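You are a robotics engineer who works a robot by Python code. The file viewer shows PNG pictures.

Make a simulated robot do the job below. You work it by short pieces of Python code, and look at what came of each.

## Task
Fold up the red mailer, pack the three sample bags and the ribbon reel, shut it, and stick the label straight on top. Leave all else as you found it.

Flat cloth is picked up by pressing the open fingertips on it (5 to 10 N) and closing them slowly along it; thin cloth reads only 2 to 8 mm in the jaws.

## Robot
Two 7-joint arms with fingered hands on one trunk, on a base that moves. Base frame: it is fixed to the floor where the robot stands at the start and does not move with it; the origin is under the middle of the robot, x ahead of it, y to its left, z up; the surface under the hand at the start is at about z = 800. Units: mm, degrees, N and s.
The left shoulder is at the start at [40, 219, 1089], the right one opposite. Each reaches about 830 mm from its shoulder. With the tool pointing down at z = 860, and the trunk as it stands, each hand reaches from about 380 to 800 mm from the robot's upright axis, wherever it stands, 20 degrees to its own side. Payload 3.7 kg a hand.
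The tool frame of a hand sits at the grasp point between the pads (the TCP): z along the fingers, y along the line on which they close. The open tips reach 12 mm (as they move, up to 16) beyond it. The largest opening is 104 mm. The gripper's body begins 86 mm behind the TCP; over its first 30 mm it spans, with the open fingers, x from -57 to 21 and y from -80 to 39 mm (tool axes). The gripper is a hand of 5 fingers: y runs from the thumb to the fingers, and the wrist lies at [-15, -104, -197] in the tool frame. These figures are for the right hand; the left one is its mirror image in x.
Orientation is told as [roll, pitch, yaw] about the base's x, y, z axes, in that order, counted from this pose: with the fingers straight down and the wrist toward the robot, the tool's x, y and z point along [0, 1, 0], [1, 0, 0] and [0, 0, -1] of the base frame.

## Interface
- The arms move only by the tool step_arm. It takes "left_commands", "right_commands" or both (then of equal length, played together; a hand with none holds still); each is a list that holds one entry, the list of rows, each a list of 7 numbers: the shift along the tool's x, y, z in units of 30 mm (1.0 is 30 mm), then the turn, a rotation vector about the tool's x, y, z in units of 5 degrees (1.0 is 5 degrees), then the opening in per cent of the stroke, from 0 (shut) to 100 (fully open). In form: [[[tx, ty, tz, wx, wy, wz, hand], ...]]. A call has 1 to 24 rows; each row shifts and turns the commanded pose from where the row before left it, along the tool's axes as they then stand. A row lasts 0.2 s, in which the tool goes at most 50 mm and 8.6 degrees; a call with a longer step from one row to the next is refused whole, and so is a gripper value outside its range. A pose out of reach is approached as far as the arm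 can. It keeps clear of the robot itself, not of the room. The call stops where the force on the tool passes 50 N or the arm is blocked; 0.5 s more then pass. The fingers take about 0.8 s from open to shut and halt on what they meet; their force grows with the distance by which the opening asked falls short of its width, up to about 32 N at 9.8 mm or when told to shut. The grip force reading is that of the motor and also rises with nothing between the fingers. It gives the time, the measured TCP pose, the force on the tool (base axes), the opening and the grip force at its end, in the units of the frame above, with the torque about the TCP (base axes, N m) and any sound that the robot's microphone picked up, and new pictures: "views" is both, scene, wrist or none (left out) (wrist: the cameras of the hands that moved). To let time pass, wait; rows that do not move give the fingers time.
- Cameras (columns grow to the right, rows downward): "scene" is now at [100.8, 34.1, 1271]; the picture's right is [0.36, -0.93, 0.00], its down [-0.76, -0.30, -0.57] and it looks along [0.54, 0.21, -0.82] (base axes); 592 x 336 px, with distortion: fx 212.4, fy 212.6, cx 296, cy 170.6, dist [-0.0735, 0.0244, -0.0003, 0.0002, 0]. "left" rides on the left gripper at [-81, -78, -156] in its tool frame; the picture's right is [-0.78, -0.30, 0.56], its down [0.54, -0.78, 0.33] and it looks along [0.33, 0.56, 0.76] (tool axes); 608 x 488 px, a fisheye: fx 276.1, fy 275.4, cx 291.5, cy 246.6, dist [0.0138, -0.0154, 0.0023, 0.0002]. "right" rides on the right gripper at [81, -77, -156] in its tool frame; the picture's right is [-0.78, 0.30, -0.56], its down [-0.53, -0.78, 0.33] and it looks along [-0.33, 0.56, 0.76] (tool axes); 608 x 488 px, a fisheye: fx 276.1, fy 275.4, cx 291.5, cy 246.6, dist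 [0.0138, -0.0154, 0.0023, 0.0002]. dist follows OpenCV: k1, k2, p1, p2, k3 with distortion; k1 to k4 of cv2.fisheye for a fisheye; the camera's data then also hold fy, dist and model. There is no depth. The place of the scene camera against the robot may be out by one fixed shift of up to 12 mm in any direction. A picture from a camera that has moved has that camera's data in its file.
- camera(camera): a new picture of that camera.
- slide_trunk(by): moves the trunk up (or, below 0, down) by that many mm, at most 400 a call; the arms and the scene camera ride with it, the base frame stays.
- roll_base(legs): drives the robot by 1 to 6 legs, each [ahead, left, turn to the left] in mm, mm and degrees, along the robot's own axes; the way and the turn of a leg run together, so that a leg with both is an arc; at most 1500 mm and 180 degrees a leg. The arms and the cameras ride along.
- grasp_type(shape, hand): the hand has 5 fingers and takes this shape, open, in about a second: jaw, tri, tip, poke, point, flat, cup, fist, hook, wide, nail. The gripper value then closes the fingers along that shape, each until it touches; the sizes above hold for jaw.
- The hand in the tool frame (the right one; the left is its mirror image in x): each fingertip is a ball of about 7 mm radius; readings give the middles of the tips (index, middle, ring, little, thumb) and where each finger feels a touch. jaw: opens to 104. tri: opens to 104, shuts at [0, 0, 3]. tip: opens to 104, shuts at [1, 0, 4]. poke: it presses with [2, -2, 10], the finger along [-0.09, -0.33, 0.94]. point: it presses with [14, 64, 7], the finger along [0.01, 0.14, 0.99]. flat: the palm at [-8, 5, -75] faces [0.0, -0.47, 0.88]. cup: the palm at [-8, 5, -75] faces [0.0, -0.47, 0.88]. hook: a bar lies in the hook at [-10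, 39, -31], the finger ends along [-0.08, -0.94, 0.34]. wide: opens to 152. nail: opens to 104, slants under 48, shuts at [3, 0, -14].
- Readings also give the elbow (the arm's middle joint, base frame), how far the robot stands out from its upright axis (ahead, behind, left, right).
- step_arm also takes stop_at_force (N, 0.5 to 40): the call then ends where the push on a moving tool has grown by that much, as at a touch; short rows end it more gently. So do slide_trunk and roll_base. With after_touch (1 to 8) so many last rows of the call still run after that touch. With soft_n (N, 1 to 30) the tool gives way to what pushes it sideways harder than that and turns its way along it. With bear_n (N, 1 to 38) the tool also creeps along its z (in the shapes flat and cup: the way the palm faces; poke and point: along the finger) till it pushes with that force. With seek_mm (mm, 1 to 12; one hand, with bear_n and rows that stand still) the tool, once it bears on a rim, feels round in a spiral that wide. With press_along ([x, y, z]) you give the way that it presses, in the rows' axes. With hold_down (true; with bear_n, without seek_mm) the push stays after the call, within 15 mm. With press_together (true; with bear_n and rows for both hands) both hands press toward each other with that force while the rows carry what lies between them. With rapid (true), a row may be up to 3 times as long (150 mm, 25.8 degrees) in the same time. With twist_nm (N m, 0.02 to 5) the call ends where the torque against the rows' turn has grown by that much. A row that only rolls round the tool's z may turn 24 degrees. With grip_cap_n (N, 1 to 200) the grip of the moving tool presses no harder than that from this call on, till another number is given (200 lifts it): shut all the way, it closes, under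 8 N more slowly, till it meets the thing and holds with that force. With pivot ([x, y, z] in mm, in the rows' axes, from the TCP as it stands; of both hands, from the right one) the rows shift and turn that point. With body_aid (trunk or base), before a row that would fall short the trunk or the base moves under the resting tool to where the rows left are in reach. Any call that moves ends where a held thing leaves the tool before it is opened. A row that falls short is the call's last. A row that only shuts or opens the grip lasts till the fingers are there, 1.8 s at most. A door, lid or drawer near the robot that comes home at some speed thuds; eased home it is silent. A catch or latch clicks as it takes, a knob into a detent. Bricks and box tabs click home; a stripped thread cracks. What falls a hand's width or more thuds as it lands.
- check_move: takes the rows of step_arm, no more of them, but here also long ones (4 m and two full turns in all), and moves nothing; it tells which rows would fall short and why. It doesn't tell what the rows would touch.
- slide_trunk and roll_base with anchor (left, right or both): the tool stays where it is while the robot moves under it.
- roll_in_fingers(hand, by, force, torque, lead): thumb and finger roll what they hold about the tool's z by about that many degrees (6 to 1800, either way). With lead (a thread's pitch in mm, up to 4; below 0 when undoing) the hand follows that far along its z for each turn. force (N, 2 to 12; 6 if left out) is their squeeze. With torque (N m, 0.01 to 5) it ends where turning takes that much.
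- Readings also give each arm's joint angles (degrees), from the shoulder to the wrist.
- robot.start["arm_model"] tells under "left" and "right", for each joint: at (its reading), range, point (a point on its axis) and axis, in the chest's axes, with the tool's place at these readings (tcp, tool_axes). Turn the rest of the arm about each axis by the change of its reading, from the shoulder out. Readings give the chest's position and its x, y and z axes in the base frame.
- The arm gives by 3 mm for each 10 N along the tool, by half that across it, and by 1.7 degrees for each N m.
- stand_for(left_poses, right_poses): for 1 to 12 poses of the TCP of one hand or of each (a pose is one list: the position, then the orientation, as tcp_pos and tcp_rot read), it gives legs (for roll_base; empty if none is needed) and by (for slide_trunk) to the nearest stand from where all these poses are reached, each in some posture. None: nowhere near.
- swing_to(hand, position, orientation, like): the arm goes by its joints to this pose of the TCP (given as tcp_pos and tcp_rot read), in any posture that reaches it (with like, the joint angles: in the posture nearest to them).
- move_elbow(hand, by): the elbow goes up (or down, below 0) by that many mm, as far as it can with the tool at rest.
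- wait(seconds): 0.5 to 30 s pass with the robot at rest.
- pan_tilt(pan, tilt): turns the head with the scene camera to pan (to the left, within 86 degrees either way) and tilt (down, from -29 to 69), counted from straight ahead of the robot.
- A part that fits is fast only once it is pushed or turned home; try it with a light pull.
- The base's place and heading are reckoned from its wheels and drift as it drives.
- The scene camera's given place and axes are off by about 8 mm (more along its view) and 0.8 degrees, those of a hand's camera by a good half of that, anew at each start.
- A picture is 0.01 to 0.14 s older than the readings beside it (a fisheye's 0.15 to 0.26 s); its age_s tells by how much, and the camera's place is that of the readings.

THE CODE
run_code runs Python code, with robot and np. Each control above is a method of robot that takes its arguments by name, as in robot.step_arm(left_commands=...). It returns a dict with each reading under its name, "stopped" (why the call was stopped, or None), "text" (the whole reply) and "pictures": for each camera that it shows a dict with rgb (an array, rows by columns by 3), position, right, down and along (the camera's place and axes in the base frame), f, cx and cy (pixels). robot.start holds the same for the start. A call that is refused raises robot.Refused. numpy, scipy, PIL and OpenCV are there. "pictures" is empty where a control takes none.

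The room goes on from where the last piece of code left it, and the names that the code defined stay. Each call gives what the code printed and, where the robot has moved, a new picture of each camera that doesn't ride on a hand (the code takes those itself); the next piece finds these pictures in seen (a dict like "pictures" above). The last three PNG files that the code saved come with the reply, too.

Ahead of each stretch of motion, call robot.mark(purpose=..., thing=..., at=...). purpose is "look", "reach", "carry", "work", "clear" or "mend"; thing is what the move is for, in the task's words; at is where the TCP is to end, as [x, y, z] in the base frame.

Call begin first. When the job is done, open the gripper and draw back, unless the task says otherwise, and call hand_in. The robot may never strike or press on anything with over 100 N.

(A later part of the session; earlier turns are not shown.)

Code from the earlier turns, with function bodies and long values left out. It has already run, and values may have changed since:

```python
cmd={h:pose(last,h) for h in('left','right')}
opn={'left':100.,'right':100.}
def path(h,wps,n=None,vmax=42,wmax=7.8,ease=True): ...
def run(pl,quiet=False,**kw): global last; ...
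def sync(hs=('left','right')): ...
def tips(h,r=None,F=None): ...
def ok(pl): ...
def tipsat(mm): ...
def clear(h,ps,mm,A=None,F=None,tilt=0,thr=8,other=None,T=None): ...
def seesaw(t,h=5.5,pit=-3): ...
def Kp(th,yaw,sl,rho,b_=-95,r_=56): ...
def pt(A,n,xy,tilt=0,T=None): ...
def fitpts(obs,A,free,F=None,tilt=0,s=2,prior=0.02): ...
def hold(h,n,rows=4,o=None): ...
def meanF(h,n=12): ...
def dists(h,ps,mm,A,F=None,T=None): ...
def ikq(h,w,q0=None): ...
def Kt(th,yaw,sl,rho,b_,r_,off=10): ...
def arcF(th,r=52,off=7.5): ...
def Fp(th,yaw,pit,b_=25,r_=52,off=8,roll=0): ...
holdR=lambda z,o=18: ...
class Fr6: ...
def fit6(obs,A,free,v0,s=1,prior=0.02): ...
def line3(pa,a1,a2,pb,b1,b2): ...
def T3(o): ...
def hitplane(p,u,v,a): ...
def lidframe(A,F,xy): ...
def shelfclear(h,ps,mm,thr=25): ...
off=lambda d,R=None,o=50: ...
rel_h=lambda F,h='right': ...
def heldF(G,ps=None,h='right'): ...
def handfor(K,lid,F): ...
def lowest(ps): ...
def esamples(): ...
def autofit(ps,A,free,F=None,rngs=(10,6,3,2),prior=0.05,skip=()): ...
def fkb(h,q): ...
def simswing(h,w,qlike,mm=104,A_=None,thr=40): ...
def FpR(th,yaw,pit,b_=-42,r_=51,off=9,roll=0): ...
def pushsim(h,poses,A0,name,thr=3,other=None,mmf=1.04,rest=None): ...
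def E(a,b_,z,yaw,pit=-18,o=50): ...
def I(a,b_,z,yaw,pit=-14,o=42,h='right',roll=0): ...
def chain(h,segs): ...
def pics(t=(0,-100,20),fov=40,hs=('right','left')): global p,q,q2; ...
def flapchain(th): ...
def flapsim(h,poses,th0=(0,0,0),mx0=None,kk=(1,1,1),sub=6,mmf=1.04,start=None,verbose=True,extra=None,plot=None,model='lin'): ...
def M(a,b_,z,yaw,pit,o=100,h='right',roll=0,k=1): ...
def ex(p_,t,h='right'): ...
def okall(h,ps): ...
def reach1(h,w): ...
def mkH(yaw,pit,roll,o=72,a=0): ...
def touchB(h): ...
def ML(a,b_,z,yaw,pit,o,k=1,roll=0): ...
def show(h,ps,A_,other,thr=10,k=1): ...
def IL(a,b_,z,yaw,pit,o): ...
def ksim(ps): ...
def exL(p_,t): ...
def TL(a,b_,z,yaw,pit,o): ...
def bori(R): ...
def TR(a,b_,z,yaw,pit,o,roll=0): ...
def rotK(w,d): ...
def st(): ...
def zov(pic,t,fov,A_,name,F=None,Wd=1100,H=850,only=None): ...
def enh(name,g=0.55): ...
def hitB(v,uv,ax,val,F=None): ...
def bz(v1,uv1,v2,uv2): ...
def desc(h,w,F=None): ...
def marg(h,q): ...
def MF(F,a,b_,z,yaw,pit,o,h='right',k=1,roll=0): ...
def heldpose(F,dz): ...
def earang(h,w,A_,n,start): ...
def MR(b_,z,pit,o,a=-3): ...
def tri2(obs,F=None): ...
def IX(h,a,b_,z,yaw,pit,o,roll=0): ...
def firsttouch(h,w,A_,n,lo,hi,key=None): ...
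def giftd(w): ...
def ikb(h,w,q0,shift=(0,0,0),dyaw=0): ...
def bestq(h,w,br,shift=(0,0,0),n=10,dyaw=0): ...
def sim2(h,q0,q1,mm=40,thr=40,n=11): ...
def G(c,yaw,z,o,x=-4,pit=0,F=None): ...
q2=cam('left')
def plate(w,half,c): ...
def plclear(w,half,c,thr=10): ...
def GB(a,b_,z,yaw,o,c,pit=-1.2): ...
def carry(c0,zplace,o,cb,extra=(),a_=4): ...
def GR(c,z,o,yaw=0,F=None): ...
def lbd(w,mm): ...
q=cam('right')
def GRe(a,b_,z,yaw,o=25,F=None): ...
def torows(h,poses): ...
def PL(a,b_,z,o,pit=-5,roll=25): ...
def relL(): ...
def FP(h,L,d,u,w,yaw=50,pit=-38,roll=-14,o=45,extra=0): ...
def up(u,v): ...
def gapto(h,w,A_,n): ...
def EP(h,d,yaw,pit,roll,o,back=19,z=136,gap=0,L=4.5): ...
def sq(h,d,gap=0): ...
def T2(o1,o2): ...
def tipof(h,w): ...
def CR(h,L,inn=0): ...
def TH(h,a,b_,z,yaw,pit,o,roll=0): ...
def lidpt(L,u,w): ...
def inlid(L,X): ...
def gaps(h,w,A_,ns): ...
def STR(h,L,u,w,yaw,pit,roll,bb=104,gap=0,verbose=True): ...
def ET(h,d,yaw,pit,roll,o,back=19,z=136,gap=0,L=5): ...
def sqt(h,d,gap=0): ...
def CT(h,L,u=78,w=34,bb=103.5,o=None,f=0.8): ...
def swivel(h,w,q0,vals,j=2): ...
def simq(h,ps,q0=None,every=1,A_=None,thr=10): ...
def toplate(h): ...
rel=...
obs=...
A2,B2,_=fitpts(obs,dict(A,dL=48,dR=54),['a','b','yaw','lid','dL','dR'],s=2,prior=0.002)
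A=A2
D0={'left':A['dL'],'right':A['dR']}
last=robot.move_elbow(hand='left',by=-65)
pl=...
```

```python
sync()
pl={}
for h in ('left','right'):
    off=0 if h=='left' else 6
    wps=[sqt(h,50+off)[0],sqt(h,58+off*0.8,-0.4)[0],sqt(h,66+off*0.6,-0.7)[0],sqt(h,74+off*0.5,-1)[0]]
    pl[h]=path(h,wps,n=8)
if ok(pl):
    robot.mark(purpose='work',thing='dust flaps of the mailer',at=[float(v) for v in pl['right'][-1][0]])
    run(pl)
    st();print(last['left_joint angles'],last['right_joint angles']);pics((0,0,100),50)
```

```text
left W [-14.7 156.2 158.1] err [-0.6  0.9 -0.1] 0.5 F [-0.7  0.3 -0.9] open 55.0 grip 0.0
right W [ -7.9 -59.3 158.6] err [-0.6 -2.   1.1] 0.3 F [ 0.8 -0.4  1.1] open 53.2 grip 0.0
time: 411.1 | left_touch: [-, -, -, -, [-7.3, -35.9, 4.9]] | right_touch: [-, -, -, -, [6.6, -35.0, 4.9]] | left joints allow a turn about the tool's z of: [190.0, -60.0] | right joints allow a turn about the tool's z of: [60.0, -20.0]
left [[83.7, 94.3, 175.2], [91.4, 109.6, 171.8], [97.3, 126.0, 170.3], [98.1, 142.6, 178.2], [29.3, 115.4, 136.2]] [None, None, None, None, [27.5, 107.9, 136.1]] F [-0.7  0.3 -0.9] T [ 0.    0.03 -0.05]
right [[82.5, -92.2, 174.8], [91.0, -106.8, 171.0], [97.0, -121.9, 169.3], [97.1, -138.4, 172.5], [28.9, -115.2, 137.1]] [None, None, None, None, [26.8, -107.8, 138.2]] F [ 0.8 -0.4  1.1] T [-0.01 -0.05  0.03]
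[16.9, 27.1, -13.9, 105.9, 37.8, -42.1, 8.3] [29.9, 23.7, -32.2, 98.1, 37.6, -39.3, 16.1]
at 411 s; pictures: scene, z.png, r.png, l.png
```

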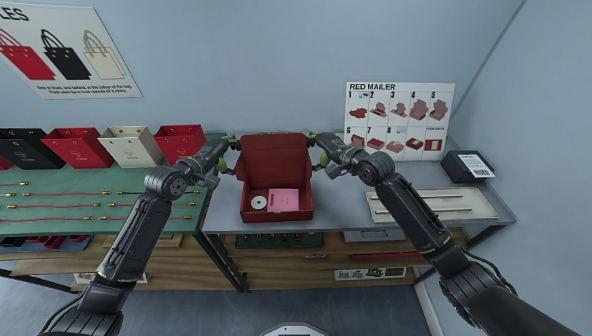

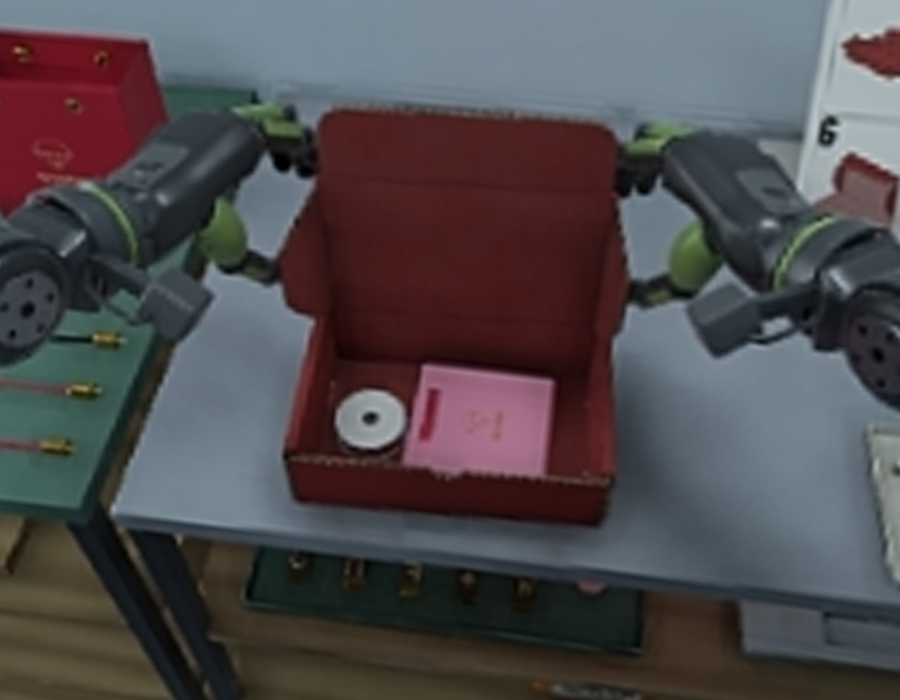

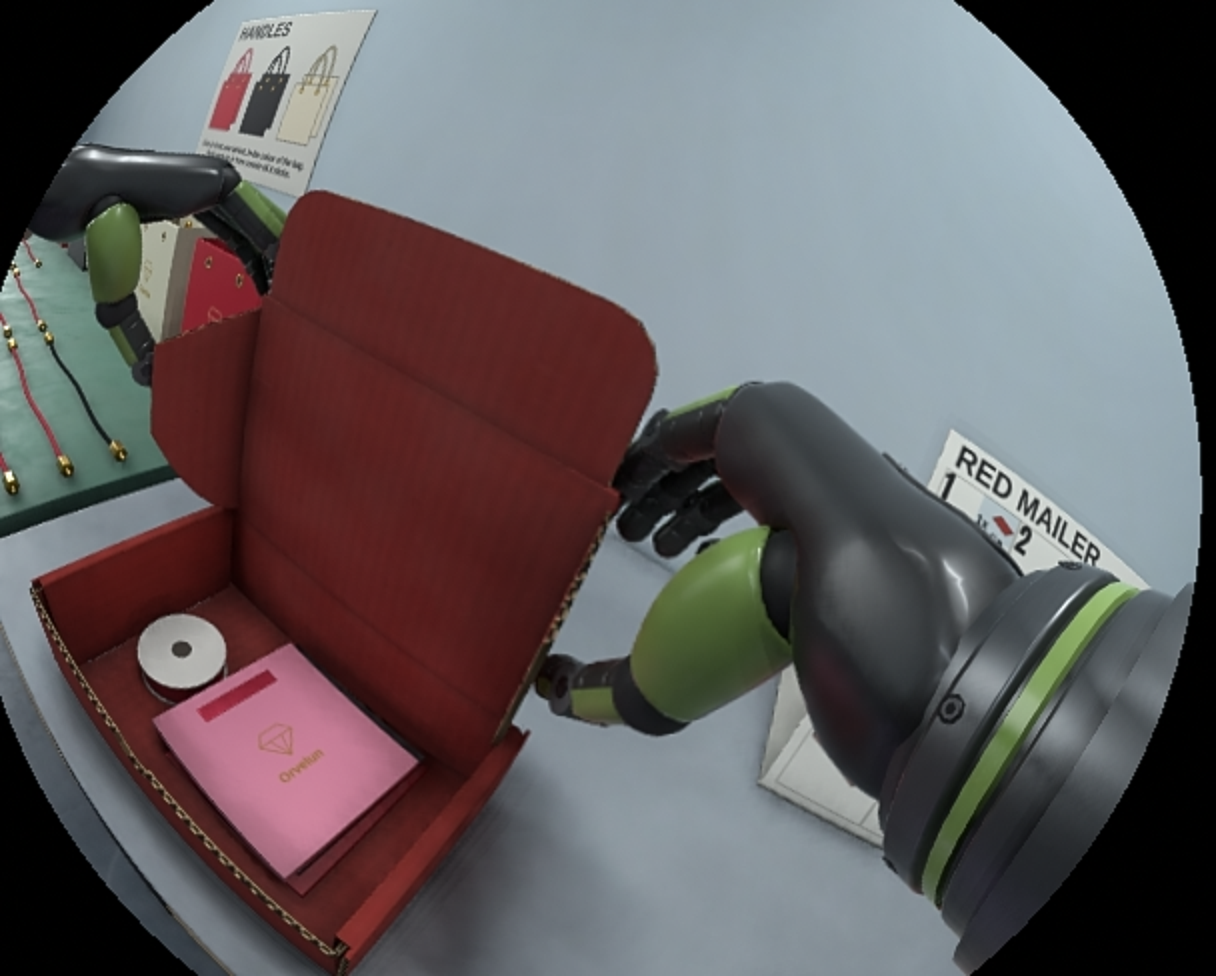

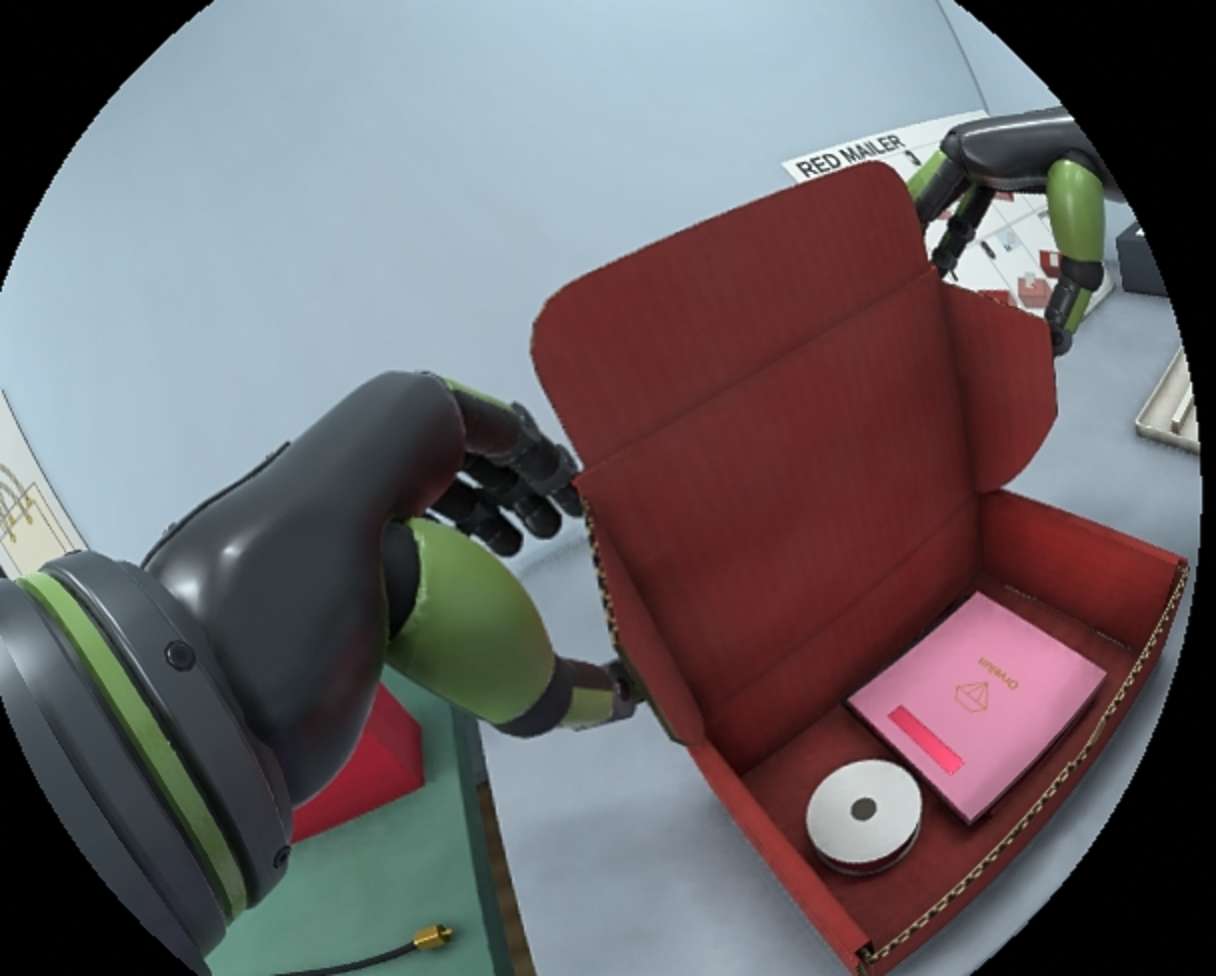

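```python
obs=[(q,'dR',(233,-152),548,648),(q,'lid',(259,-97.5),620,492),(q,'lid',(259,97.5),265,297),(q,'dL',(233,152),155,344),(q,'oR',(67.5,-171.5),530,733),(q,'oL',(-67.5,171.5),30,582),
(q2,'dL',(233,152),616,638),(q2,'lid',(259,97.5),573,481),(q2,'lid',(259,-97.5),936,268),(q2,'dR',(233,-152),1050,321),(q2,'oR',(-67.5,-171.5),1190,561),(q2,'oL',(-67.5,171.5),858,966),(q,'oR',(-67.5,-171.5),350,964)]
A2,B2,_=fitpts(obs,dict(A,dL=72,dR=80),['a','b','yaw','lid','dL','dR'],s=2,prior=0.002)
for nm,o1,o2 in (('dR top',(548,648),(1050,321)),('dL top',(155,344),(616,638)),('lid R',(620,492),(936,268)),('lid L',(265,297),(573,481))):
    print(nm,T2(o1,o2))
B=B2;A=A2;st()
for h in ('left','right'): print(np.round(inlid(A['lid']-4,tips(h,F=B)),1))
```

```text
{'a': -69.6, 'b': 40.9, 'yaw': 1.9, 'lid': 6.2, 'dL': 70.3, 'dR': 79.9} res [0.3 1.9 2.4 0.7 2.3 0.6 4.2 0.9 1.2 2.6 1.6 2.4 5.2]
dR top (array([   9.3, -111.7,  165.4]), array([0.2, 0.2]))
dL top (array([ 13.4, 109.7, 165.2]), array([1., 1.]))
lid R (array([  61.8, -101.6,  192.6]), array([0.3, 0.3]))
lid L (array([ 63.8,  93.1, 190.4]), array([1.2, 1.2]))
left [[85.3, 99.2, 175.2], [93.0, 114.5, 171.8], [98.7, 131.0, 170.3], [99.5, 147.6, 178.2], [30.8, 120.3, 136.2]] [None, None, None, None, [29.1, 112.7, 136.1]] F [-0.7  0.3 -0.9] T [ 0.    0.03 -0.05]
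right [[84.3, -87.3, 174.8], [92.8, -101.9, 171.0], [98.8, -117.0, 169.3], [99.0, -133.5, 172.5], [30.7, -110.3, 137.1]] [None, None, None, None, [28.7, -103.0, 138.2]] F [ 0.8 -0.4  1.1] T [-0.01 -0.05  0.03]
[[111.6 -18.6  99.2]
 [107.8 -26.2 114.5]
 [106.1 -31.9 131. ]
 [114.  -33.  147.6]
 [ 74.7  37.4 120.3]]
[[ 111.2  -17.6  -87.3]
 [ 107.1  -26.  -101.9]
 [ 105.1  -31.9 -117. ]
 [ 108.3  -32.3 -133.5]
 [  75.6   37.4 -110.3]]
at 411 s; pictures: none, as the robot has not moved
```

```python
sync()
BB={'left':103.5,'right':98.7}
pl={}
for h in ('left','right'):
    t=tips(h,F=B)[4];wend=CT(h,3,77,35.5,BB[h]);wend=CT(h,3,77,35.5,BB[h],o=wend[2]+2)
    mid=TH(h,30.6,(abs(t[1])+BB[h])/2,137.3,21,-28.5,46,-25)
    pl[h]=path(h,[mid,wend],n=7);print(desc(h,wend))
if ok(pl):
    robot.mark(purpose='work',thing='dust flaps of the mailer',at=[float(v) for v in pl['right'][-1][0]])
    run(pl)
    st();print(last['left_joint angles'],last['right_joint angles']);pics((0,0,100),50)
```

```text
idx [ 75.  78. 163.] mid [ 84.  89. 154.] thb [ 32. 103. 138.] ori [-33. -24. -25.] o 40
idx [ 75. -73. 163.] mid [ 84. -84. 154.] thb [ 32. -99. 138.] ori [ 33. -24.  25.] o 40
left W [-17.2 136.4 152.2] err [ 0.7 -1.   0.4] 0.3 F [1.1 1.8 1.1] open 40.2 grip 0.0
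right W [-11.8 -47.5 150.8] err [-0.1 -0.4 -1. ] 0.2 F [ 1.2 -1.9  0.8] open 41.5 grip 0.1
time: 413.1 | left_touch: [-, -, -, -, [-2.7, -25.5, 6.6]] | right_touch: [-, -, -, -, [3.1, -28.0, 7.5]] | left joints allow a turn about the tool's z of: [90.0, -190.0] | right joints allow a turn about the tool's z of: [170.0, -70.0]
left [[75.9, 76.5, 162.4], [83.9, 88.0, 154.3], [95.0, 100.4, 149.0], [103.2, 118.3, 152.5], [32.3, 103.7, 137.4]] [None, None, None, None, [33.4, 97.5, 138.3]] F [1.2 1.8 1.1] T [ 0.05  0.02 -0.03]
right [[75.3, -73.1, 162.5], [83.1, -85.0, 153.7], [93.0, -98.0, 149.0], [102.4, -116.1, 150.8], [29.1, -101.3, 135.2]] [None, None, None, None, [30.4, -94.1, 135.3]] F [ 1.1 -2.   0.8] T [-0.04  0.02  0.07]
[29.1, 32.0, -19.3, 87.6, 80.8, -50.5, -11.9] [39.9, 26.8, -38.2, 83.0, 79.3, -41.7, -6.5]
at 413 s; pictures: scene, z.png, r.png, l.png
```

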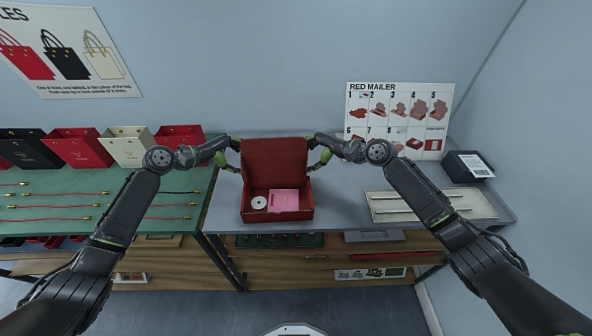

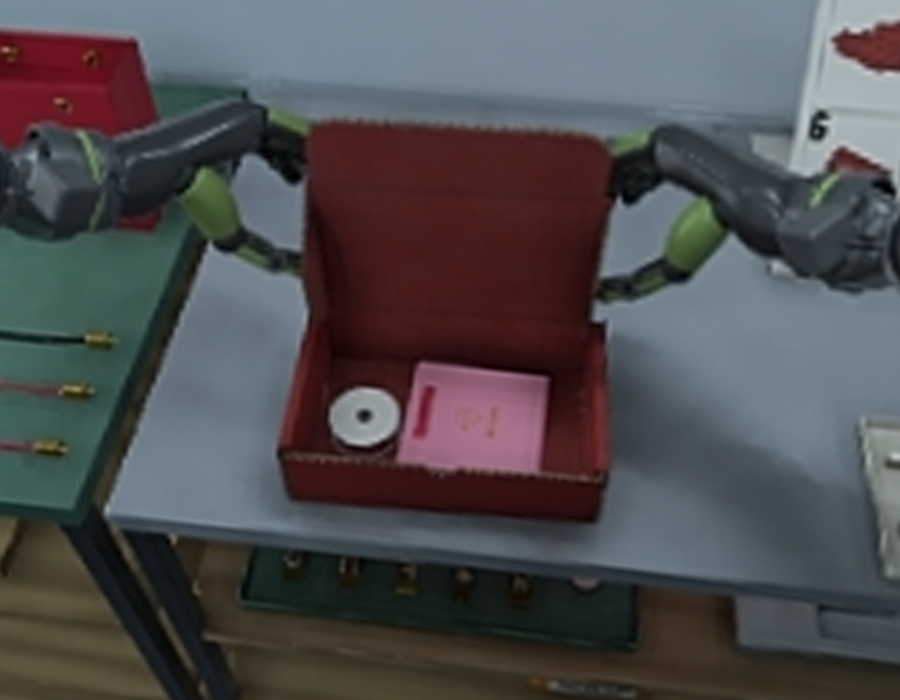

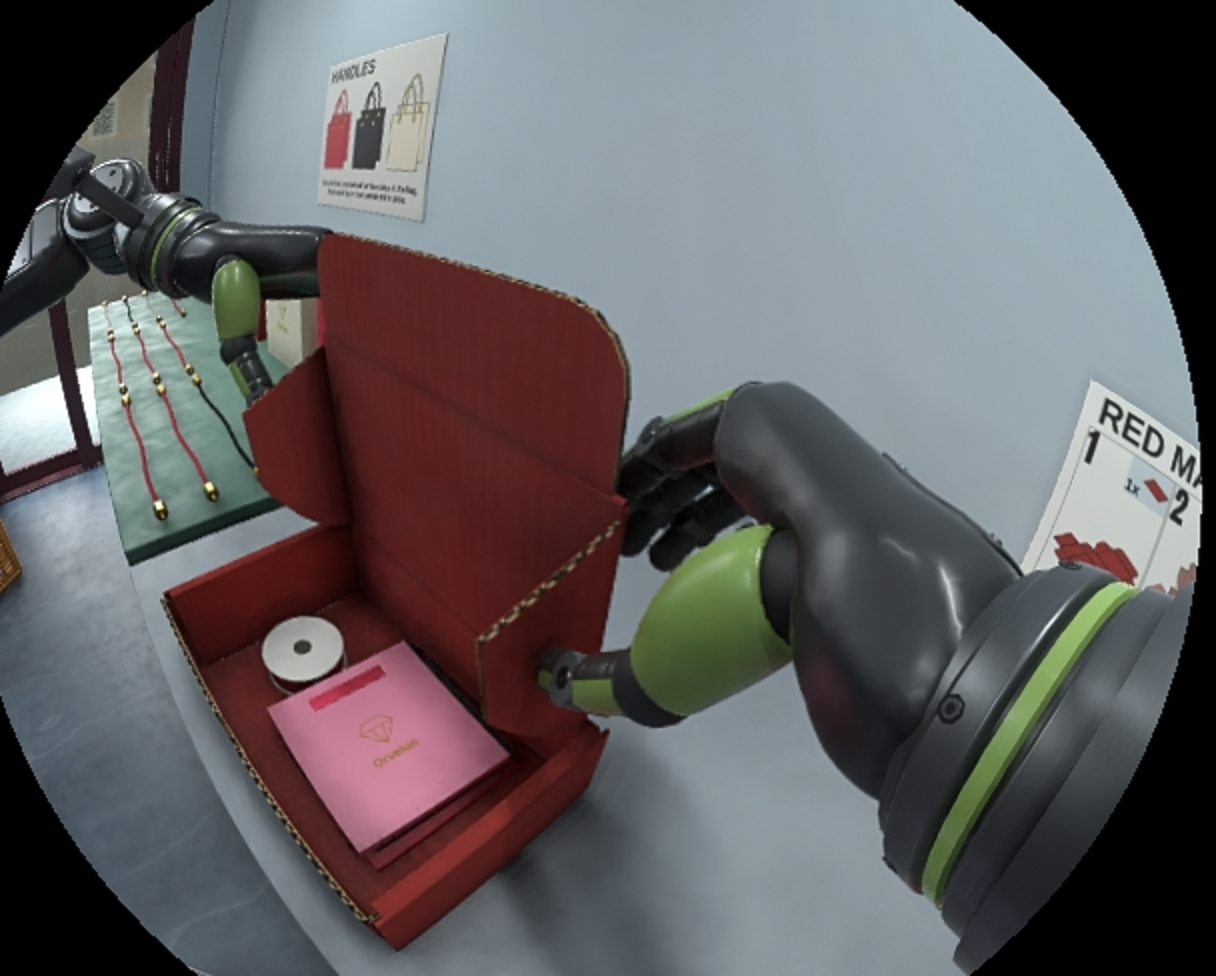

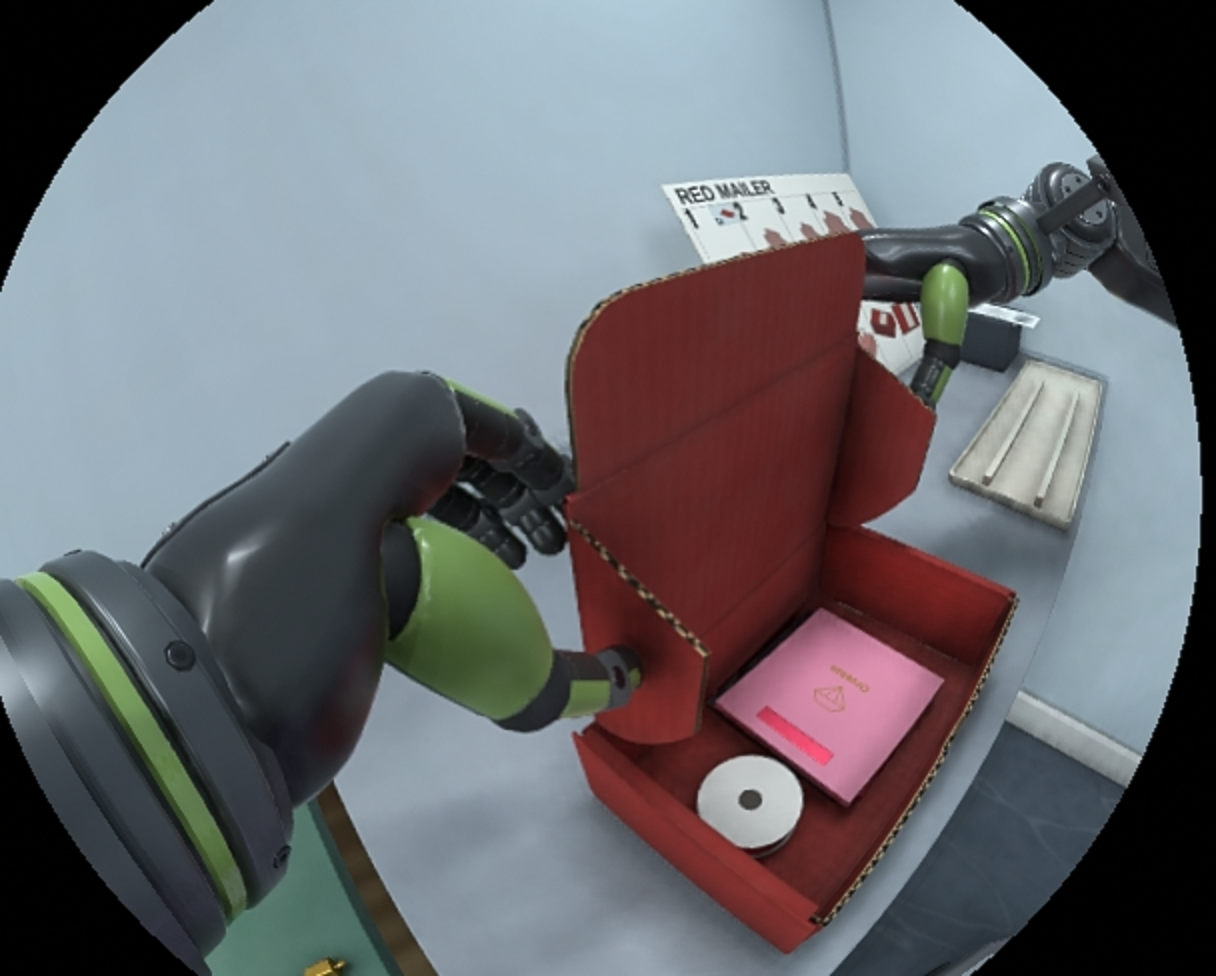

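```python
obs=[(q,'dR',(233,-152),481,641),(q,'lid',(259,-97.5),629,502),(q,'dL',(233,152),244,413),(q,'oR',(67.5,-171.5),611,733),(q,'oL',(-67.5,171.5),163,592),(q,'oR',(-67.5,-171.5),396,950),
(q2,'dL',(233,152),708,654),(q2,'lid',(259,97.5),564,499),(q2,'dR',(233,-152),936,415),(q2,'oR',(-67.5,-171.5),1020,593),(q2,'oL',(-67.5,171.5),789,954),(q2,'oL',(67.5,171.5),572,733)]
A2,B2,_=fitpts(obs,dict(A,dL=90,dR=95),['a','b','yaw','lid','dL','dR'],s=2,prior=0.002)
B=B2;A=A2
for nm,o1,o2 in (('dR top',(481,641),(936,415)),('dL top',(244,413),(708,654)),('FR',(396,950),(1020,593)),('FL',(163,592),(789,954))):
    print(nm,T2(o1,o2))
st()
for h in ('left','right'): print(np.round(inlid(A['lid']-4,tips(h,F=B)),1),last[h+'_fingertips'])
print(tipsat(40*1.04))
```

```text
{'a': -68.6, 'b': 39.2, 'yaw': 2.0, 'lid': 11.3, 'dL': 92.9, 'dR': 99.0} res [ 0.4  1.3  1.6  3.2  1.5 16.9  2.2  0.7  2.5  1.3 19.8  3.2]
dR top (array([  3.1, -89.7, 159.9]), array([0., 0.]))
dL top (array([  2.5,  94.7, 159.2]), array([0.5, 0.5]))
FR (array([ -67.9, -119.4,   55.3]), array([0.6, 0.6]))
FL (array([-66.2, 120.9,  53.6]), array([0.3, 0.3]))
left [[75.1, 78.2, 162.4], [83.1, 89.7, 154.3], [94.2, 102.1, 149.0], [102.4, 120.0, 152.5], [31.4, 105.4, 137.4]] [None, None, None, None, [32.6, 99.2, 138.3]] F [1.2 1.8 1.1] T [ 0.05  0.02 -0.03]
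right [[74.4, -71.4, 162.5], [82.2, -83.3, 153.7], [92.1, -96.3, 149.0], [101.5, -114.4, 150.8], [28.2, -99.6, 135.2]] [None, None, None, None, [29.5, -92.4, 135.3]] F [ 1.1 -2.   0.8] T [-0.04  0.02  0.07]
[[ 98.1 -16.7  78.2]
 [ 89.  -23.6  89.7]
 [ 82.4 -33.9 102.1]
 [ 84.8 -42.5 120. ]
 [ 78.8  29.8 105.4]] [[-5.4, 27.6, 4.5], [10.7, 26.6, 4.1], [27.8, 28.9, 1.1], [42.6, 30.2, -12.3], [1.3, -29.2, 3.3]]
[[  98.2  -16.   -71.4]
 [  88.5  -22.7  -83.3]
 [  82.6  -31.8  -96.3]
 [  83.2  -41.4 -114.4]
 [  77.1   33.3  -99.6]] [[6.2, 28.3, 3.6], [-10.5, 26.8, 3.5], [-27.0, 28.2, -0.3], [-43.5, 29.9, -12.3], [-1.1, -31.8, 2.9]]
[[  5.65333333  27.66666667   3.54666667]
 [-10.91333333  27.34         4.46      ]
 [-26.7         27.28         0.08666667]
 [-42.74        29.24666667 -12.82666667]
 [  0.         -28.62         3.17333333]]
at 413 s; pictures: none, as the robot has not moved
```

```python
def thumbof(h,w): return B.inv(w[0]+w[1]@(tipsat(w[2]*1.04)[4]*([-1,1,1] if h=='left' else 1)))
UW={h:inlid(A['lid']-4,thumbof(h,(cmd[h][0],cmd[h][1],opn[h]))) for h in ('left','right')};print(UW)
def CT2(h,L,db=0,extra=0):
    u,w,bb=UW[h];wv=CT(h,L,u,w,abs(bb)+db)
    return CT(h,L,u,w,abs(bb)+db,o=wv[2]+extra)
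pl={h:path(h,[CT2(h,10,0,5),CT2(h,16,0,1.5),CT2(h,24,0,0.5),CT2(h,33,0,0.5)],n=9) for h in ('left','right')}
for h in pl:
    for L in (10,33,45,55): w=CT2(h,L);print(h,L,desc(h,w),clear(h,w,w[2]*1.04,dict(A,lid=L+4),thr=7))
if ok(pl):
    robot.mark(purpose='work',thing='lid of the mailer',at=[float(v) for v in pl['right'][-1][0]])
    run(pl)
    st();print(last['left_joint angles'],last['right_joint angles']);pics((0,0,100),50)
```

```text
{'left': array([ 79.54955141,  30.45165446, 105.22044268]), 'right': array([ 79.55973158,  30.53114064, -96.97954144])}
left 10 idx [ 61.  83. 161.] mid [ 71.  94. 153.] thb [ 27. 105. 136.] ori [-30. -29. -26.] o 31 lid:idx -0, dL:thb 1
left 33 idx [ 26.  84. 146.] mid [ 37.  95. 142.] thb [  2. 105. 113.] ori [-19. -45. -33.] o 30 lid:idx 0, dL:thb 1
left 45 idx [ 11.  84. 134.] mid [ 23.  95. 131.] thb [ -7. 105.  98.] ori [-10. -53. -39.] o 29 lid:idx 1, dL:thb 1
left 55 idx [  0.  84. 122.] mid [ 13.  95. 121.] thb [-12. 105.  84.] ori [ -1. -58. -47.] o 28 lid:idx 1, dL:thb 1
right 10 idx [ 61. -75. 161.] mid [ 71. -86. 153.] thb [ 27. -97. 136.] ori [ 30. -29.  26.] o 31 lid:idx -0, dR:thb -4
right 33 idx [ 25. -76. 146.] mid [ 37. -86. 142.] thb [  2. -97. 113.] ori [ 19. -45.  33.] o 30 lid:idx 0, dR:thb -4
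right 45 idx [ 10. -76. 134.] mid [ 23. -87. 131.] thb [ -7. -97.  98.] ori [ 10. -53.  39.] o 29 lid:idx 0, dR:thb -4
right 55 idx [  0. -76. 121.] mid [ 13. -87. 121.] thb [-12. -97.  84.] ori [  1. -58.  47.] o 28 lid:idx 1, dR:thb -4
left W [-57.3 137.6 131.8] err [-0.1 -0.4 -0.1] 0.4 F [-0.2  2.4  1.2] open 30.8 grip 2.5
right W [-50.7 -50.1 132.6] err [0.1 0.3 0.7] 0.2 F [ 1.  -2.5  1.5] open 31.1 grip 0.8
time: 415.7 | left_touch: [[-8.2, 16.2, 2.4], -, -, -, [-2.7, -19.3, 9.6]] | right_touch: [[8.7, 17.9, 3.7], -, -, -, [1.5, -18.9, 6.4]] | left joints allow a turn about the tool's z of: [160.0, -10.0] | right joints allow a turn about the tool's z of: [0.0, -160.0]
left [[25.5, 83.1, 145.7], [35.3, 95.3, 141.8], [45.7, 110.2, 138.3], [52.5, 126.4, 144.3], [4.7, 105.5, 116.1]] [[19.6, 84.7, 143.4], None, None, None, [4.9, 97.6, 112.4]] F [-0.2  2.4  1.2] T [ 0.03  0.04 -0.05]
right [[25.8, -74.3, 147.3], [37.3, -87.1, 142.8], [44.8, -101.7, 137.7], [51.7, -118.3, 144.5], [3.3, -98.5, 115.5]] [[21.0, -74.8, 144.7], None, None, None, [5.0, -92.0, 115.3]] F [ 1.  -2.6  1.5] T [-0.02  0.    0.01]
[10.2, 28.5, -10.2, 97.0, 92.7, -36.9, -47.8] [22.7, 28.4, -32.7, 93.7, 89.9, -24.6, -40.8]
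at 416 s; pictures: scene, z.png, r.png, l.png
```

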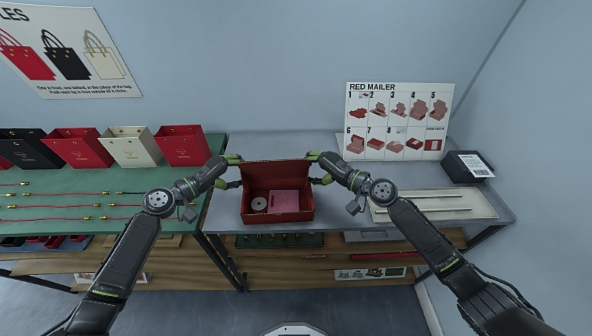

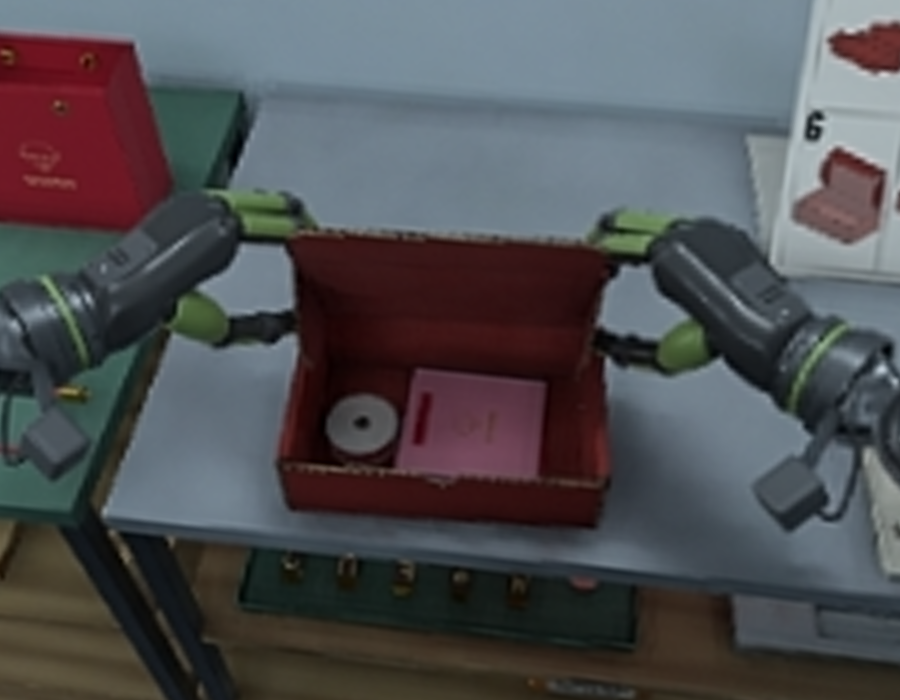

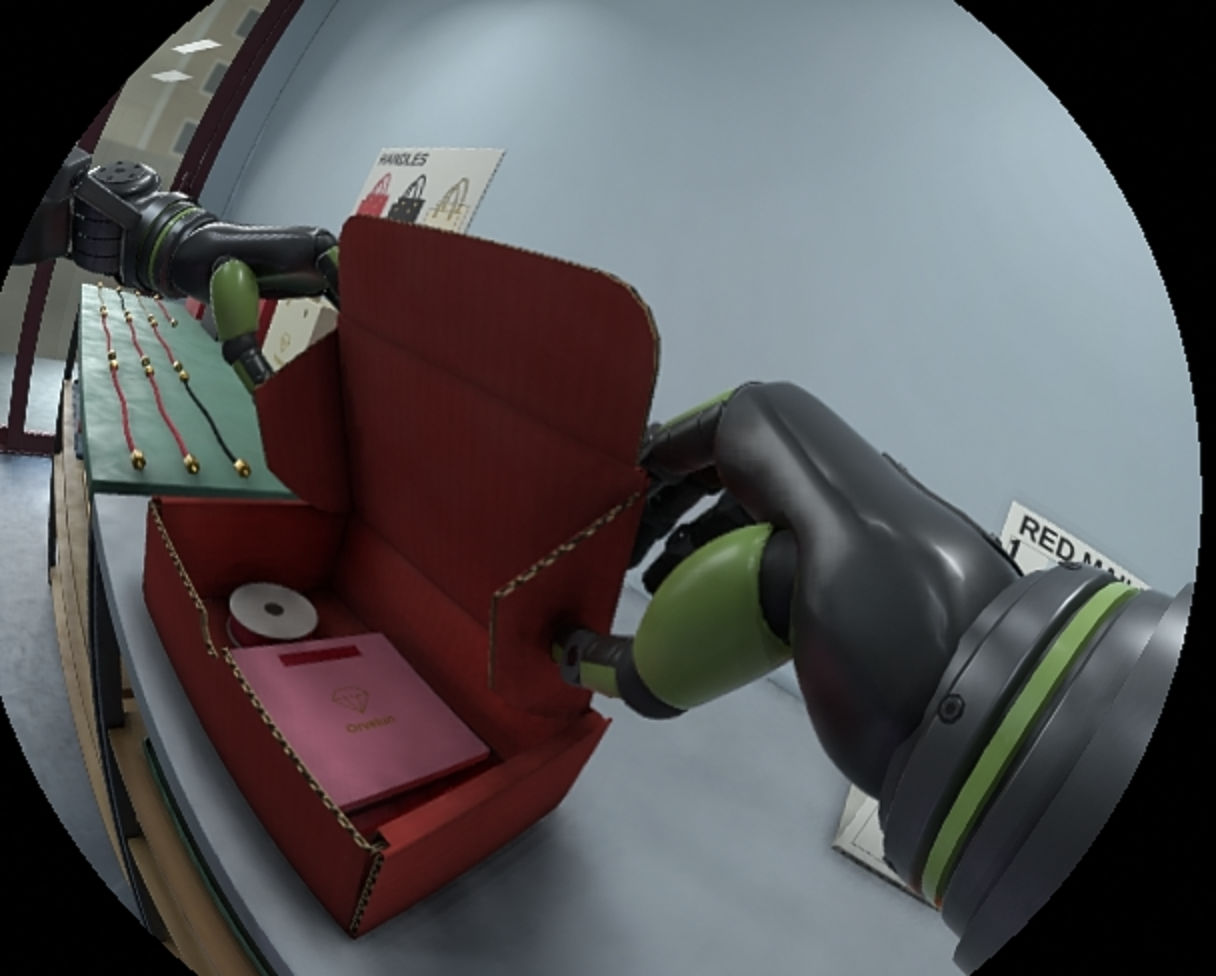

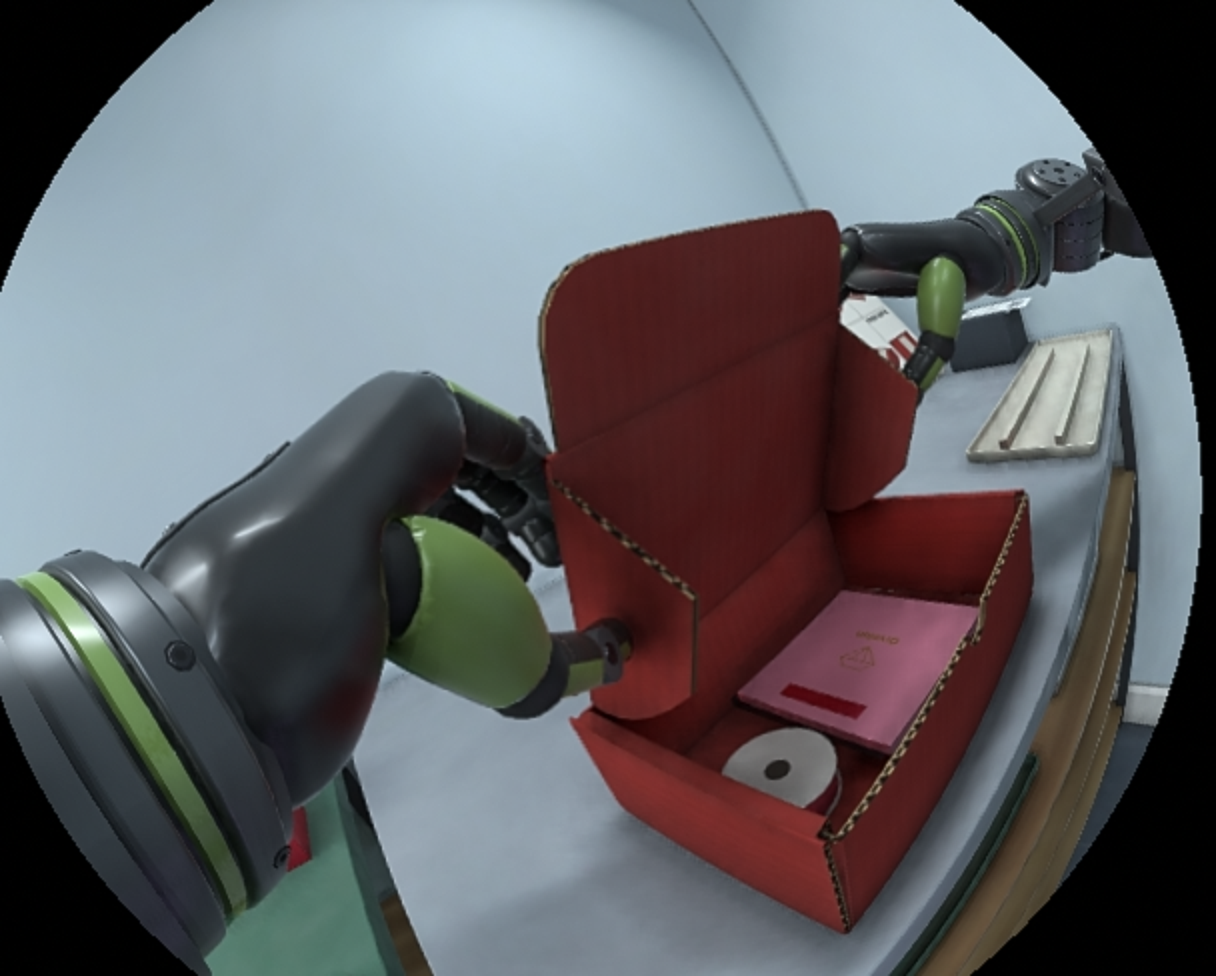

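```python
obs=[(q,'dR',(233,-152),494,596),(q,'lid',(259,-97.5),650,472),(q,'dL',(233,152),252,392),(q,'oR',(67.5,-171.5),613,720),(q,'oL',(-67.5,171.5),150,496),(q,'oR',(-67.5,-108.5),355,938),(q,'oR',(-67.5,-171.5),386,852),(q,'oR',(67.5,-108.5),560,806),
(q2,'dL',(233,152),696,598),(q2,'lid',(259,97.5),546,457),(q2,'dR',(233,-152),918,384),(q2,'oR',(-67.5,-171.5),1027,490),(q2,'oL',(-67.5,108.5),847,935),(q2,'oL',(67.5,171.5),569,720),(q2,'oL',(-67.5,171.5),821,838),(q2,'oL',(67.5,108.5),620,809)]
A2,B2,_=fitpts(obs,dict(A,lid=36),['a','b','yaw','lid','dL','dR'],s=2,prior=0.002)
Bk=B;B=B2
for nm,o1,o2 in (('dR top',(494,596),(918,384)),('dL top',(252,392),(696,598))):
    print(nm,T2(o1,o2))
for h in ('left','right'): print(np.round(inlid(A2['lid']-4,tips(h,F=B))[[0,4]],1))
B=Bk
```

```text
{'a': -73.5, 'b': 37.8, 'yaw': 2.4, 'lid': 31.6, 'dL': 98.5, 'dR': 104.6} res [1.2 3.9 5.7 2.  1.1 2.3 2.3 1.8 0.7 6.7 8.2 2.7 1.6 3.3 3.3 3.3]
dR top (array([-29.4, -86.8, 133.9]), array([1.5, 1.5]))
dL top (array([-29.4,  91.8, 130.5]), array([1.2, 1.2]))
[[ 91.8  -3.   84.1]
 [ 75.1  29.  106.7]]
[[ 93.7  -2.8 -73.3]
 [ 76.   32.1 -97.3]]
at 416 s; pictures: none, as the robot has not moved
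```

```python
pl={h:path(h,[CT2(h,41,0.6,0.5),CT2(h,50,1.2,0.5),CT2(h,58,1.6,0.5)],n=8) for h in ('left','right')}
for h in pl: w=pl[h][-1];print(desc(h,w),clear(h,w,w[2]*1.04,dict(A,lid=62),thr=12))
if ok(pl):
    robot.mark(purpose='work',thing='lid of the mailer',at=[float(v) for v in pl['right'][-1][0]])
    run(pl)
    st();print(last['left_joint angles'],last['right_joint angles']);pics((0,0,80),50)
```

```text
idx [ -2.  86. 118.] mid [ 10.  96. 118.] thb [-13. 107.  79.] ori [  3. -60. -50.] o 29 lid:idx 1, oL:thb 9, sL:thb 9, iL:thb 10, dL:thb 3
idx [ -2. -77. 118.] mid [ 10. -88. 118.] thb [-13. -99.  79.] ori [ -3. -60.  50.] o 29 lid:idx 1, oR:thb 11, sR:thb 10, iR:thb 10, dR:thb -2
left W [-79.6 139.  100.5] err [-0.4 -0.1 -0.4] 0.5 F [0.2 1.8 0.5] open 32.0 grip 7.0
right W [-73.  -51.4 100.1] err [-0.3  1.4 -0.8] 0.5 F [ 0.2 -2.1  1.7] open 27.8 grip 0.1
time: 418.1 | left_touch: [[-9.1, 15.4, 4.0], -, -, -, [-4.0, -24.4, 9.4]] | right_touch: [[8.3, 17.5, 4.6], -, -, -, [1.1, -20.8, 7.1]] | left joints allow a turn about the tool's z of: [300.0, -30.0] | right joints allow a turn about the tool's z of: [100.0, -300.0]
left [[-2.2, 85.2, 117.3], [10.8, 96.6, 117.8], [20.5, 109.4, 120.2], [24.5, 127.0, 128.6], [-13.3, 107.5, 77.4]] [[-7.0, 85.5, 111.6], None, None, None, [-13.0, 100.8, 74.6]] F [0.2 1.8 0.5] T [0.05 0.02 0.  ]
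right [[-2.3, -74.8, 117.6], [10.0, -87.7, 117.4], [18.7, -102.3, 115.3], [22.9, -118.9, 124.1], [-12.2, -99.6, 77.9]] [[-5.2, -75.2, 112.7], None, None, None, [-10.7, -93.3, 78.5]] F [ 0.1 -2.1  1.7] T [ 0.01  0.01 -0.01]
[1.6, 14.8, 2.2, 90.8, 111.2, -46.9, -93.5] [8.1, 13.2, -14.1, 87.6, 113.0, -37.8, -96.9]
at 418 s; pictures: scene, z.png, r.png, l.png
```

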